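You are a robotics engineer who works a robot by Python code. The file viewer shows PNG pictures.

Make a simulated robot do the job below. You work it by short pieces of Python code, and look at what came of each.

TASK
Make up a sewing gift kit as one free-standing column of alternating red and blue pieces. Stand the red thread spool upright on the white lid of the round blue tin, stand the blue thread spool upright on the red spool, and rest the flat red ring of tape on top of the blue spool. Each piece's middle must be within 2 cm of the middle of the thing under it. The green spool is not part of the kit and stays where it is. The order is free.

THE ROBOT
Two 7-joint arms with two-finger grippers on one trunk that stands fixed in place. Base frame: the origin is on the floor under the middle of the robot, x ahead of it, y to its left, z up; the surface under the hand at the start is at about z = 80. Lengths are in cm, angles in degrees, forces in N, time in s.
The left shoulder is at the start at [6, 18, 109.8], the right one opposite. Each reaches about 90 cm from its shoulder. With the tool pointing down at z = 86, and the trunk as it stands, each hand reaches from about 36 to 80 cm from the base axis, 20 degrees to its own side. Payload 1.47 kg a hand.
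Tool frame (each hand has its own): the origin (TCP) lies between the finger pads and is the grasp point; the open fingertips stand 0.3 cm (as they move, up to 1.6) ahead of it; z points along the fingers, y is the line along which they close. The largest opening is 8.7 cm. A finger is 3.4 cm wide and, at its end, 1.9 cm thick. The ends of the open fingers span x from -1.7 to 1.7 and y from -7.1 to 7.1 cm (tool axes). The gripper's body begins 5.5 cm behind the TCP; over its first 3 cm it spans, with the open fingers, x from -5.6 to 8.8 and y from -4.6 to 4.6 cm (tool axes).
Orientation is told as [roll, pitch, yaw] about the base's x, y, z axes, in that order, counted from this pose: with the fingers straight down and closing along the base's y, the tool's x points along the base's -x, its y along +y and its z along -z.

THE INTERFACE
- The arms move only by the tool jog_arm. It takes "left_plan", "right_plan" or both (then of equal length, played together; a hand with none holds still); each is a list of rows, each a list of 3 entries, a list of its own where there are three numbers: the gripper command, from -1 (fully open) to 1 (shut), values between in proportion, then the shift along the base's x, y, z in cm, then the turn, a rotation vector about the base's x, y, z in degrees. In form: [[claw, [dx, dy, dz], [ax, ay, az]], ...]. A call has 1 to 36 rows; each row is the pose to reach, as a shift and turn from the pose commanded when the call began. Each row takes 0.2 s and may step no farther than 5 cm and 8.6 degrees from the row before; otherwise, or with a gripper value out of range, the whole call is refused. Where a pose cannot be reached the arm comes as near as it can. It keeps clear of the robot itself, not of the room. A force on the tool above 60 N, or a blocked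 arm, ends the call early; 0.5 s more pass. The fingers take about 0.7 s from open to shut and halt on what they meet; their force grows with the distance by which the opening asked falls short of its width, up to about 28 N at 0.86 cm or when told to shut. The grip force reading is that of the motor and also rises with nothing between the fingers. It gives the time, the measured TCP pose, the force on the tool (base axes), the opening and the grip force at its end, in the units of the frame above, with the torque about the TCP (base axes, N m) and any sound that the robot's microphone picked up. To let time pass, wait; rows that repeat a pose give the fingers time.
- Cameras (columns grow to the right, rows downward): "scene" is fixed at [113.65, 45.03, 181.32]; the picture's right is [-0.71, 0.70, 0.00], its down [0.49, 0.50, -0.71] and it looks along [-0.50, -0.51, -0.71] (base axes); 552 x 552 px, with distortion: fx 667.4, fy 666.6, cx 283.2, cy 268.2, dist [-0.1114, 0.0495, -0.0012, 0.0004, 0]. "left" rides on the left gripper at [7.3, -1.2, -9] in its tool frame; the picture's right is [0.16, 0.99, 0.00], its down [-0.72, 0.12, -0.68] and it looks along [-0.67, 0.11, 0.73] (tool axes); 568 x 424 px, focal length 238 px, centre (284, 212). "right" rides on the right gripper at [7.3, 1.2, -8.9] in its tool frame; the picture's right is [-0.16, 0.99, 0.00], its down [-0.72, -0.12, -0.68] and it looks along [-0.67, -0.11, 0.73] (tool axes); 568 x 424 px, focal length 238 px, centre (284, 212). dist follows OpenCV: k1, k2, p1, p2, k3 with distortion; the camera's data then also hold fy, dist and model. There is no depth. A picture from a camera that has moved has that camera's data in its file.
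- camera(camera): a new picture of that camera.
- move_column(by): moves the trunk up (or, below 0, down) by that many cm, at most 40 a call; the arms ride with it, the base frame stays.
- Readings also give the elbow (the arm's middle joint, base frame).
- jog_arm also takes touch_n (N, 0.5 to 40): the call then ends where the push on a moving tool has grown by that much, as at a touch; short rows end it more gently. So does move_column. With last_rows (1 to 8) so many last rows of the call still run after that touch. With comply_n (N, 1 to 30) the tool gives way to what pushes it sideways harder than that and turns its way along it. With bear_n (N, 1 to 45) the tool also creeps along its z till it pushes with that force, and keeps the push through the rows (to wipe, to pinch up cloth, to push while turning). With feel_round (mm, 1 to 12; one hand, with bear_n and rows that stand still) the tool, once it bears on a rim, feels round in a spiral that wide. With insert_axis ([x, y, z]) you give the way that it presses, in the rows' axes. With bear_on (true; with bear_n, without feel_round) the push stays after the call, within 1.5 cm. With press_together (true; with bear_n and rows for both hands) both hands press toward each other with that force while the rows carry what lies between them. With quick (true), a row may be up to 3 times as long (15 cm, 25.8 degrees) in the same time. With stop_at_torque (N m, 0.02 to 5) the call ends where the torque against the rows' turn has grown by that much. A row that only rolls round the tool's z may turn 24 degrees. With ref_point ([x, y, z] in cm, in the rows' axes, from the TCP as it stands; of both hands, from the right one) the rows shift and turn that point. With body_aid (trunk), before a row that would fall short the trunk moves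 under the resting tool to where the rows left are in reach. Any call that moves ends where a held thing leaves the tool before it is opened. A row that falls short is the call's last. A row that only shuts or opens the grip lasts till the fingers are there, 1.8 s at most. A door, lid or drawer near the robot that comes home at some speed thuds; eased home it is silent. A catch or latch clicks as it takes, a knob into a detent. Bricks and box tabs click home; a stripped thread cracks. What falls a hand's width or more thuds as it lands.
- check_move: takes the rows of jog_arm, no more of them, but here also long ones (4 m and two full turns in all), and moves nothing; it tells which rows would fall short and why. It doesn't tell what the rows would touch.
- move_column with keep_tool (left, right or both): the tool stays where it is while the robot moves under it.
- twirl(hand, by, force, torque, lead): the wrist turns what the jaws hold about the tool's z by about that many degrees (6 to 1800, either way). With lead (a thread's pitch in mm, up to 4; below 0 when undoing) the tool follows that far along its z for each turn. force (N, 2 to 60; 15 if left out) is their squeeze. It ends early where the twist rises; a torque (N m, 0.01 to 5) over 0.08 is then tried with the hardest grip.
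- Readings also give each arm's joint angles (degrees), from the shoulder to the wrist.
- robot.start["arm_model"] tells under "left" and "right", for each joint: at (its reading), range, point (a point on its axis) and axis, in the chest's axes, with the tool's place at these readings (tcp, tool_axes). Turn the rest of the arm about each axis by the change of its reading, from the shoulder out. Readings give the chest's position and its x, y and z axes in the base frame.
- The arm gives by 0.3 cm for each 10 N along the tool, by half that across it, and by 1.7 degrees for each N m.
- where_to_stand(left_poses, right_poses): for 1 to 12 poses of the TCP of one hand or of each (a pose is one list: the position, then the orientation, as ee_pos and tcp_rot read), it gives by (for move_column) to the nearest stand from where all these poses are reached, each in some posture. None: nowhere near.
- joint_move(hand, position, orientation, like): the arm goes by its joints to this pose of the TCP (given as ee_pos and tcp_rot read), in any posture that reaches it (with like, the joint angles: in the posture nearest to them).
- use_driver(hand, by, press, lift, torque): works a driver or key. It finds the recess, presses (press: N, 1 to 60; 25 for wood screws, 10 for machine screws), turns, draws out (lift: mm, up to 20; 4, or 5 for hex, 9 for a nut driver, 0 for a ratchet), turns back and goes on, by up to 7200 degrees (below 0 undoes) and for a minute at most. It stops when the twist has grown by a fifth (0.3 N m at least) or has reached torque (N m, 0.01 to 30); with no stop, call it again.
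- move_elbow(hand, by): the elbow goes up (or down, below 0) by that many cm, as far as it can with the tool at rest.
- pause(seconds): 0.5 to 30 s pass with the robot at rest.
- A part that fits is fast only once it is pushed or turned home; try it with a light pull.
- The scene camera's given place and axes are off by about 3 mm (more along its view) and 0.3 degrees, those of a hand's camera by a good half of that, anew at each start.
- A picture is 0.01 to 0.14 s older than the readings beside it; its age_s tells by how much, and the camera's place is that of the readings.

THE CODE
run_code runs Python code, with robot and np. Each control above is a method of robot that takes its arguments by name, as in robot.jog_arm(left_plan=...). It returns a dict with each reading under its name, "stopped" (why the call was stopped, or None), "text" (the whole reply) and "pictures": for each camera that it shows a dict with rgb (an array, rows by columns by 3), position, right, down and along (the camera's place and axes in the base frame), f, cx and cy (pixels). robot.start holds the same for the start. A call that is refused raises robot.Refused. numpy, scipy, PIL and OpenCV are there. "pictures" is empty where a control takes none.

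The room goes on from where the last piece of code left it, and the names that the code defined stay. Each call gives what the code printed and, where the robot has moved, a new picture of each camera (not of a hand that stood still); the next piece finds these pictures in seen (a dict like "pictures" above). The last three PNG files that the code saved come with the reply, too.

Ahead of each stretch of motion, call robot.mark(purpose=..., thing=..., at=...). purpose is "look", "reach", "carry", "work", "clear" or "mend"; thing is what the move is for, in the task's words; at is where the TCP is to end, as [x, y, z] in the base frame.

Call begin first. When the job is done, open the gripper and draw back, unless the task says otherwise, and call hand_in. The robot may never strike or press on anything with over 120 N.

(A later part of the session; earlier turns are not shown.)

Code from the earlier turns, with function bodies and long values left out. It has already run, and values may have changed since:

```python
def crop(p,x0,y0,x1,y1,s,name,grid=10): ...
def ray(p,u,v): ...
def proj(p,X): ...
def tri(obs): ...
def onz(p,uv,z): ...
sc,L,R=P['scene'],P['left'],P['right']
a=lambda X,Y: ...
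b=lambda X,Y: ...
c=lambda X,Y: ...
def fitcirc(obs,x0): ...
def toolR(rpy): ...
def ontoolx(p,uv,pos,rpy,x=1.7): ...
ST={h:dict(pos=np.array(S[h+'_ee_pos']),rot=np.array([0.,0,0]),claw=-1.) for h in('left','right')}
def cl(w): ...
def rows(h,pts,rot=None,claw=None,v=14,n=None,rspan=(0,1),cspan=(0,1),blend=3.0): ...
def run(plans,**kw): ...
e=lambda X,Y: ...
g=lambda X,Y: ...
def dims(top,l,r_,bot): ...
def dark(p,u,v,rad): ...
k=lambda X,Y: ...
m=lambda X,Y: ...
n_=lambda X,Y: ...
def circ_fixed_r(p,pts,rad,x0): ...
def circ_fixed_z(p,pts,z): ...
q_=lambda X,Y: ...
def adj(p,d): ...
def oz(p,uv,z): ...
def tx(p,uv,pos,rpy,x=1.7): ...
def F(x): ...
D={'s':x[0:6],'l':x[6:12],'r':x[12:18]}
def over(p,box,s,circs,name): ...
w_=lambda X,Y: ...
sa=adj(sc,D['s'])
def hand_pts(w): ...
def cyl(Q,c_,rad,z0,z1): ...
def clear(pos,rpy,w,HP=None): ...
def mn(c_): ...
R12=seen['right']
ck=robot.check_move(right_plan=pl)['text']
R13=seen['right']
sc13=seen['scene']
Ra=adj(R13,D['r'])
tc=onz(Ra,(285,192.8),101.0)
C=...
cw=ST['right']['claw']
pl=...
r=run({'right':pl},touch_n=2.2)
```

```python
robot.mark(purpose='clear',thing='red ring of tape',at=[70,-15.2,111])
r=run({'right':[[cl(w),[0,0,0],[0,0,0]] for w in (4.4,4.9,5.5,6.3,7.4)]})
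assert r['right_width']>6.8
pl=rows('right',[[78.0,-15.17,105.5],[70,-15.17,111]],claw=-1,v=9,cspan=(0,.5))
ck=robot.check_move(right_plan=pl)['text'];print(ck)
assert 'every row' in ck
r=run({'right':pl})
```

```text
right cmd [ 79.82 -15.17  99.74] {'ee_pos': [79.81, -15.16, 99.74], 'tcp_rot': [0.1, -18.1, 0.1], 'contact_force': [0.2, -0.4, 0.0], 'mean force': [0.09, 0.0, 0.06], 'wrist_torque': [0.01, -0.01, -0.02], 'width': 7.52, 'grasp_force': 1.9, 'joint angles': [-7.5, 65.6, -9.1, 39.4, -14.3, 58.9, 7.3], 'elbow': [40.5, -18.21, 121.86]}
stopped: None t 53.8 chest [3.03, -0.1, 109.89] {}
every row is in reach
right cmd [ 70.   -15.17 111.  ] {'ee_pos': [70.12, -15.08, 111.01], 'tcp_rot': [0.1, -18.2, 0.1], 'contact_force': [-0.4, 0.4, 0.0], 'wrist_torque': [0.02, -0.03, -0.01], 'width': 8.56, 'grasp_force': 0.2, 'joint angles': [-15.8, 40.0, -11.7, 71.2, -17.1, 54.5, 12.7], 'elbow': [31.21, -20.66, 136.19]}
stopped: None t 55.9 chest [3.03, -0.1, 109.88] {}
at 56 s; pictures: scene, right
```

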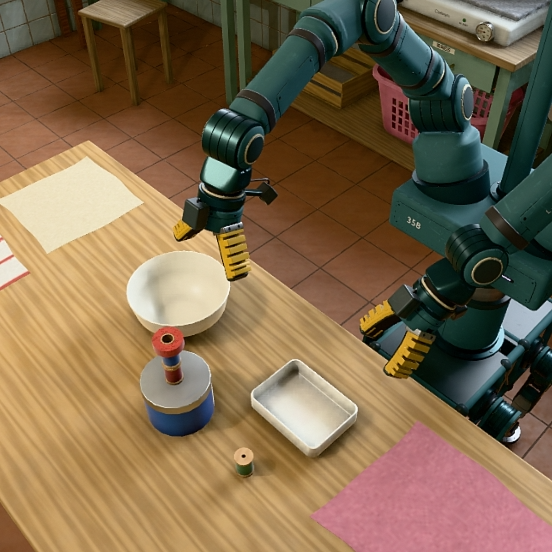

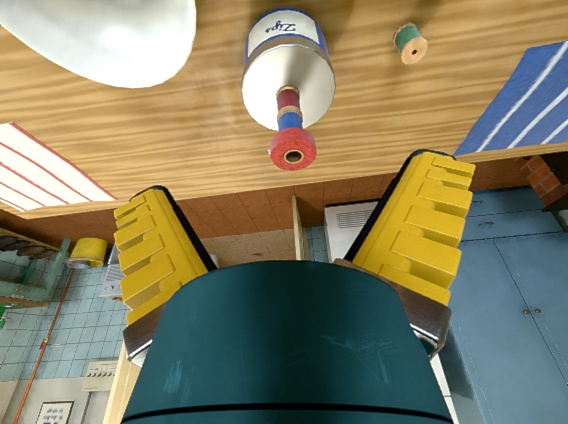

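```python
Rf=robot.camera(camera='right')['pictures']['right'];sf=robot.camera(camera='scene')['pictures']['scene']
print('tape',tri([(adj(Rf,D['r']),(293.3,157)),(sa,dark(sf,167.5,337.5,5))]))
print('green',dark(sf,243,455.6,4),dark(sc,243,455.6,4))
C=[(80.1,-15.1,z,rr) for z,rr in[(89.03,6.05),(89.03,1.58),(93.5,1.58),(99.55,2.48)]]
over(adj(Rf,D['r']),(230,0,350,180),5,C,'a.png')
over(adj(sf,D['s']),(115,240,375,490),4,C+[(66.15,-31.95,88.6,9.92),(80.12,1.96,84.51,1.58)],'b.png')
```

```text
tape (array([ 80.16, -14.97,  99.74]), [np.float64(0.07), np.float64(0.07)])
green (np.float64(243.1747949715958), np.float64(455.6980416865683)) (np.float64(243.17609413496626), np.float64(455.7068914401381))
at 56 s; pictures: a.png, b.png
```

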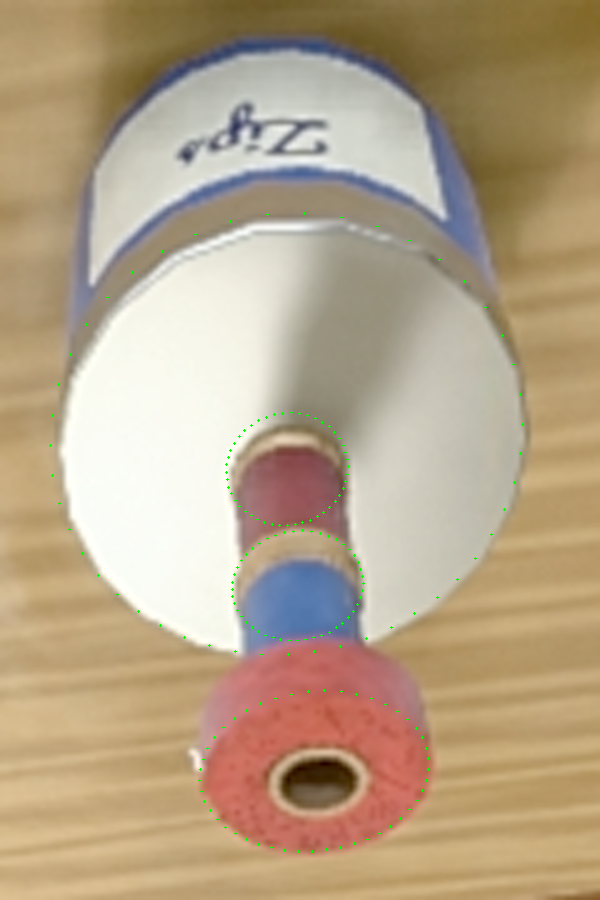

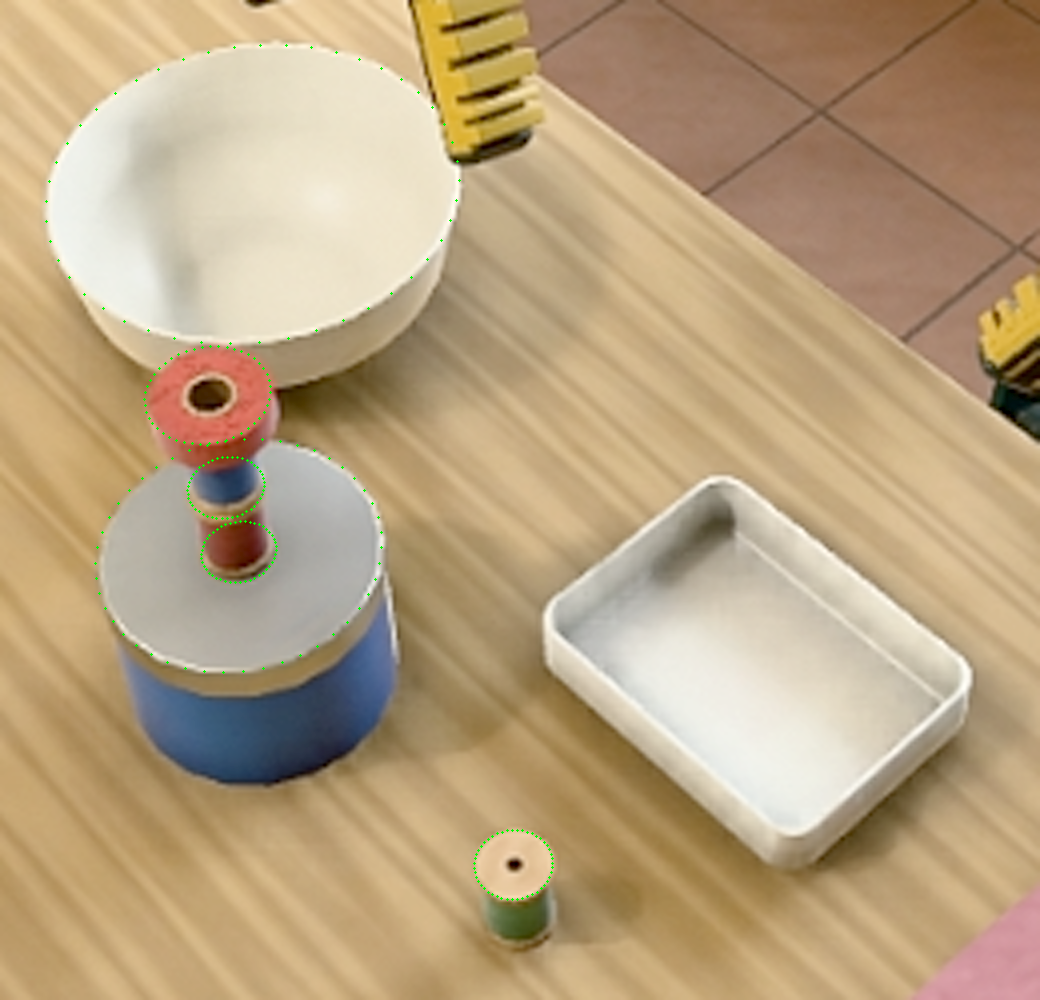

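Request:
hand_in()

```text
Handed in.
```

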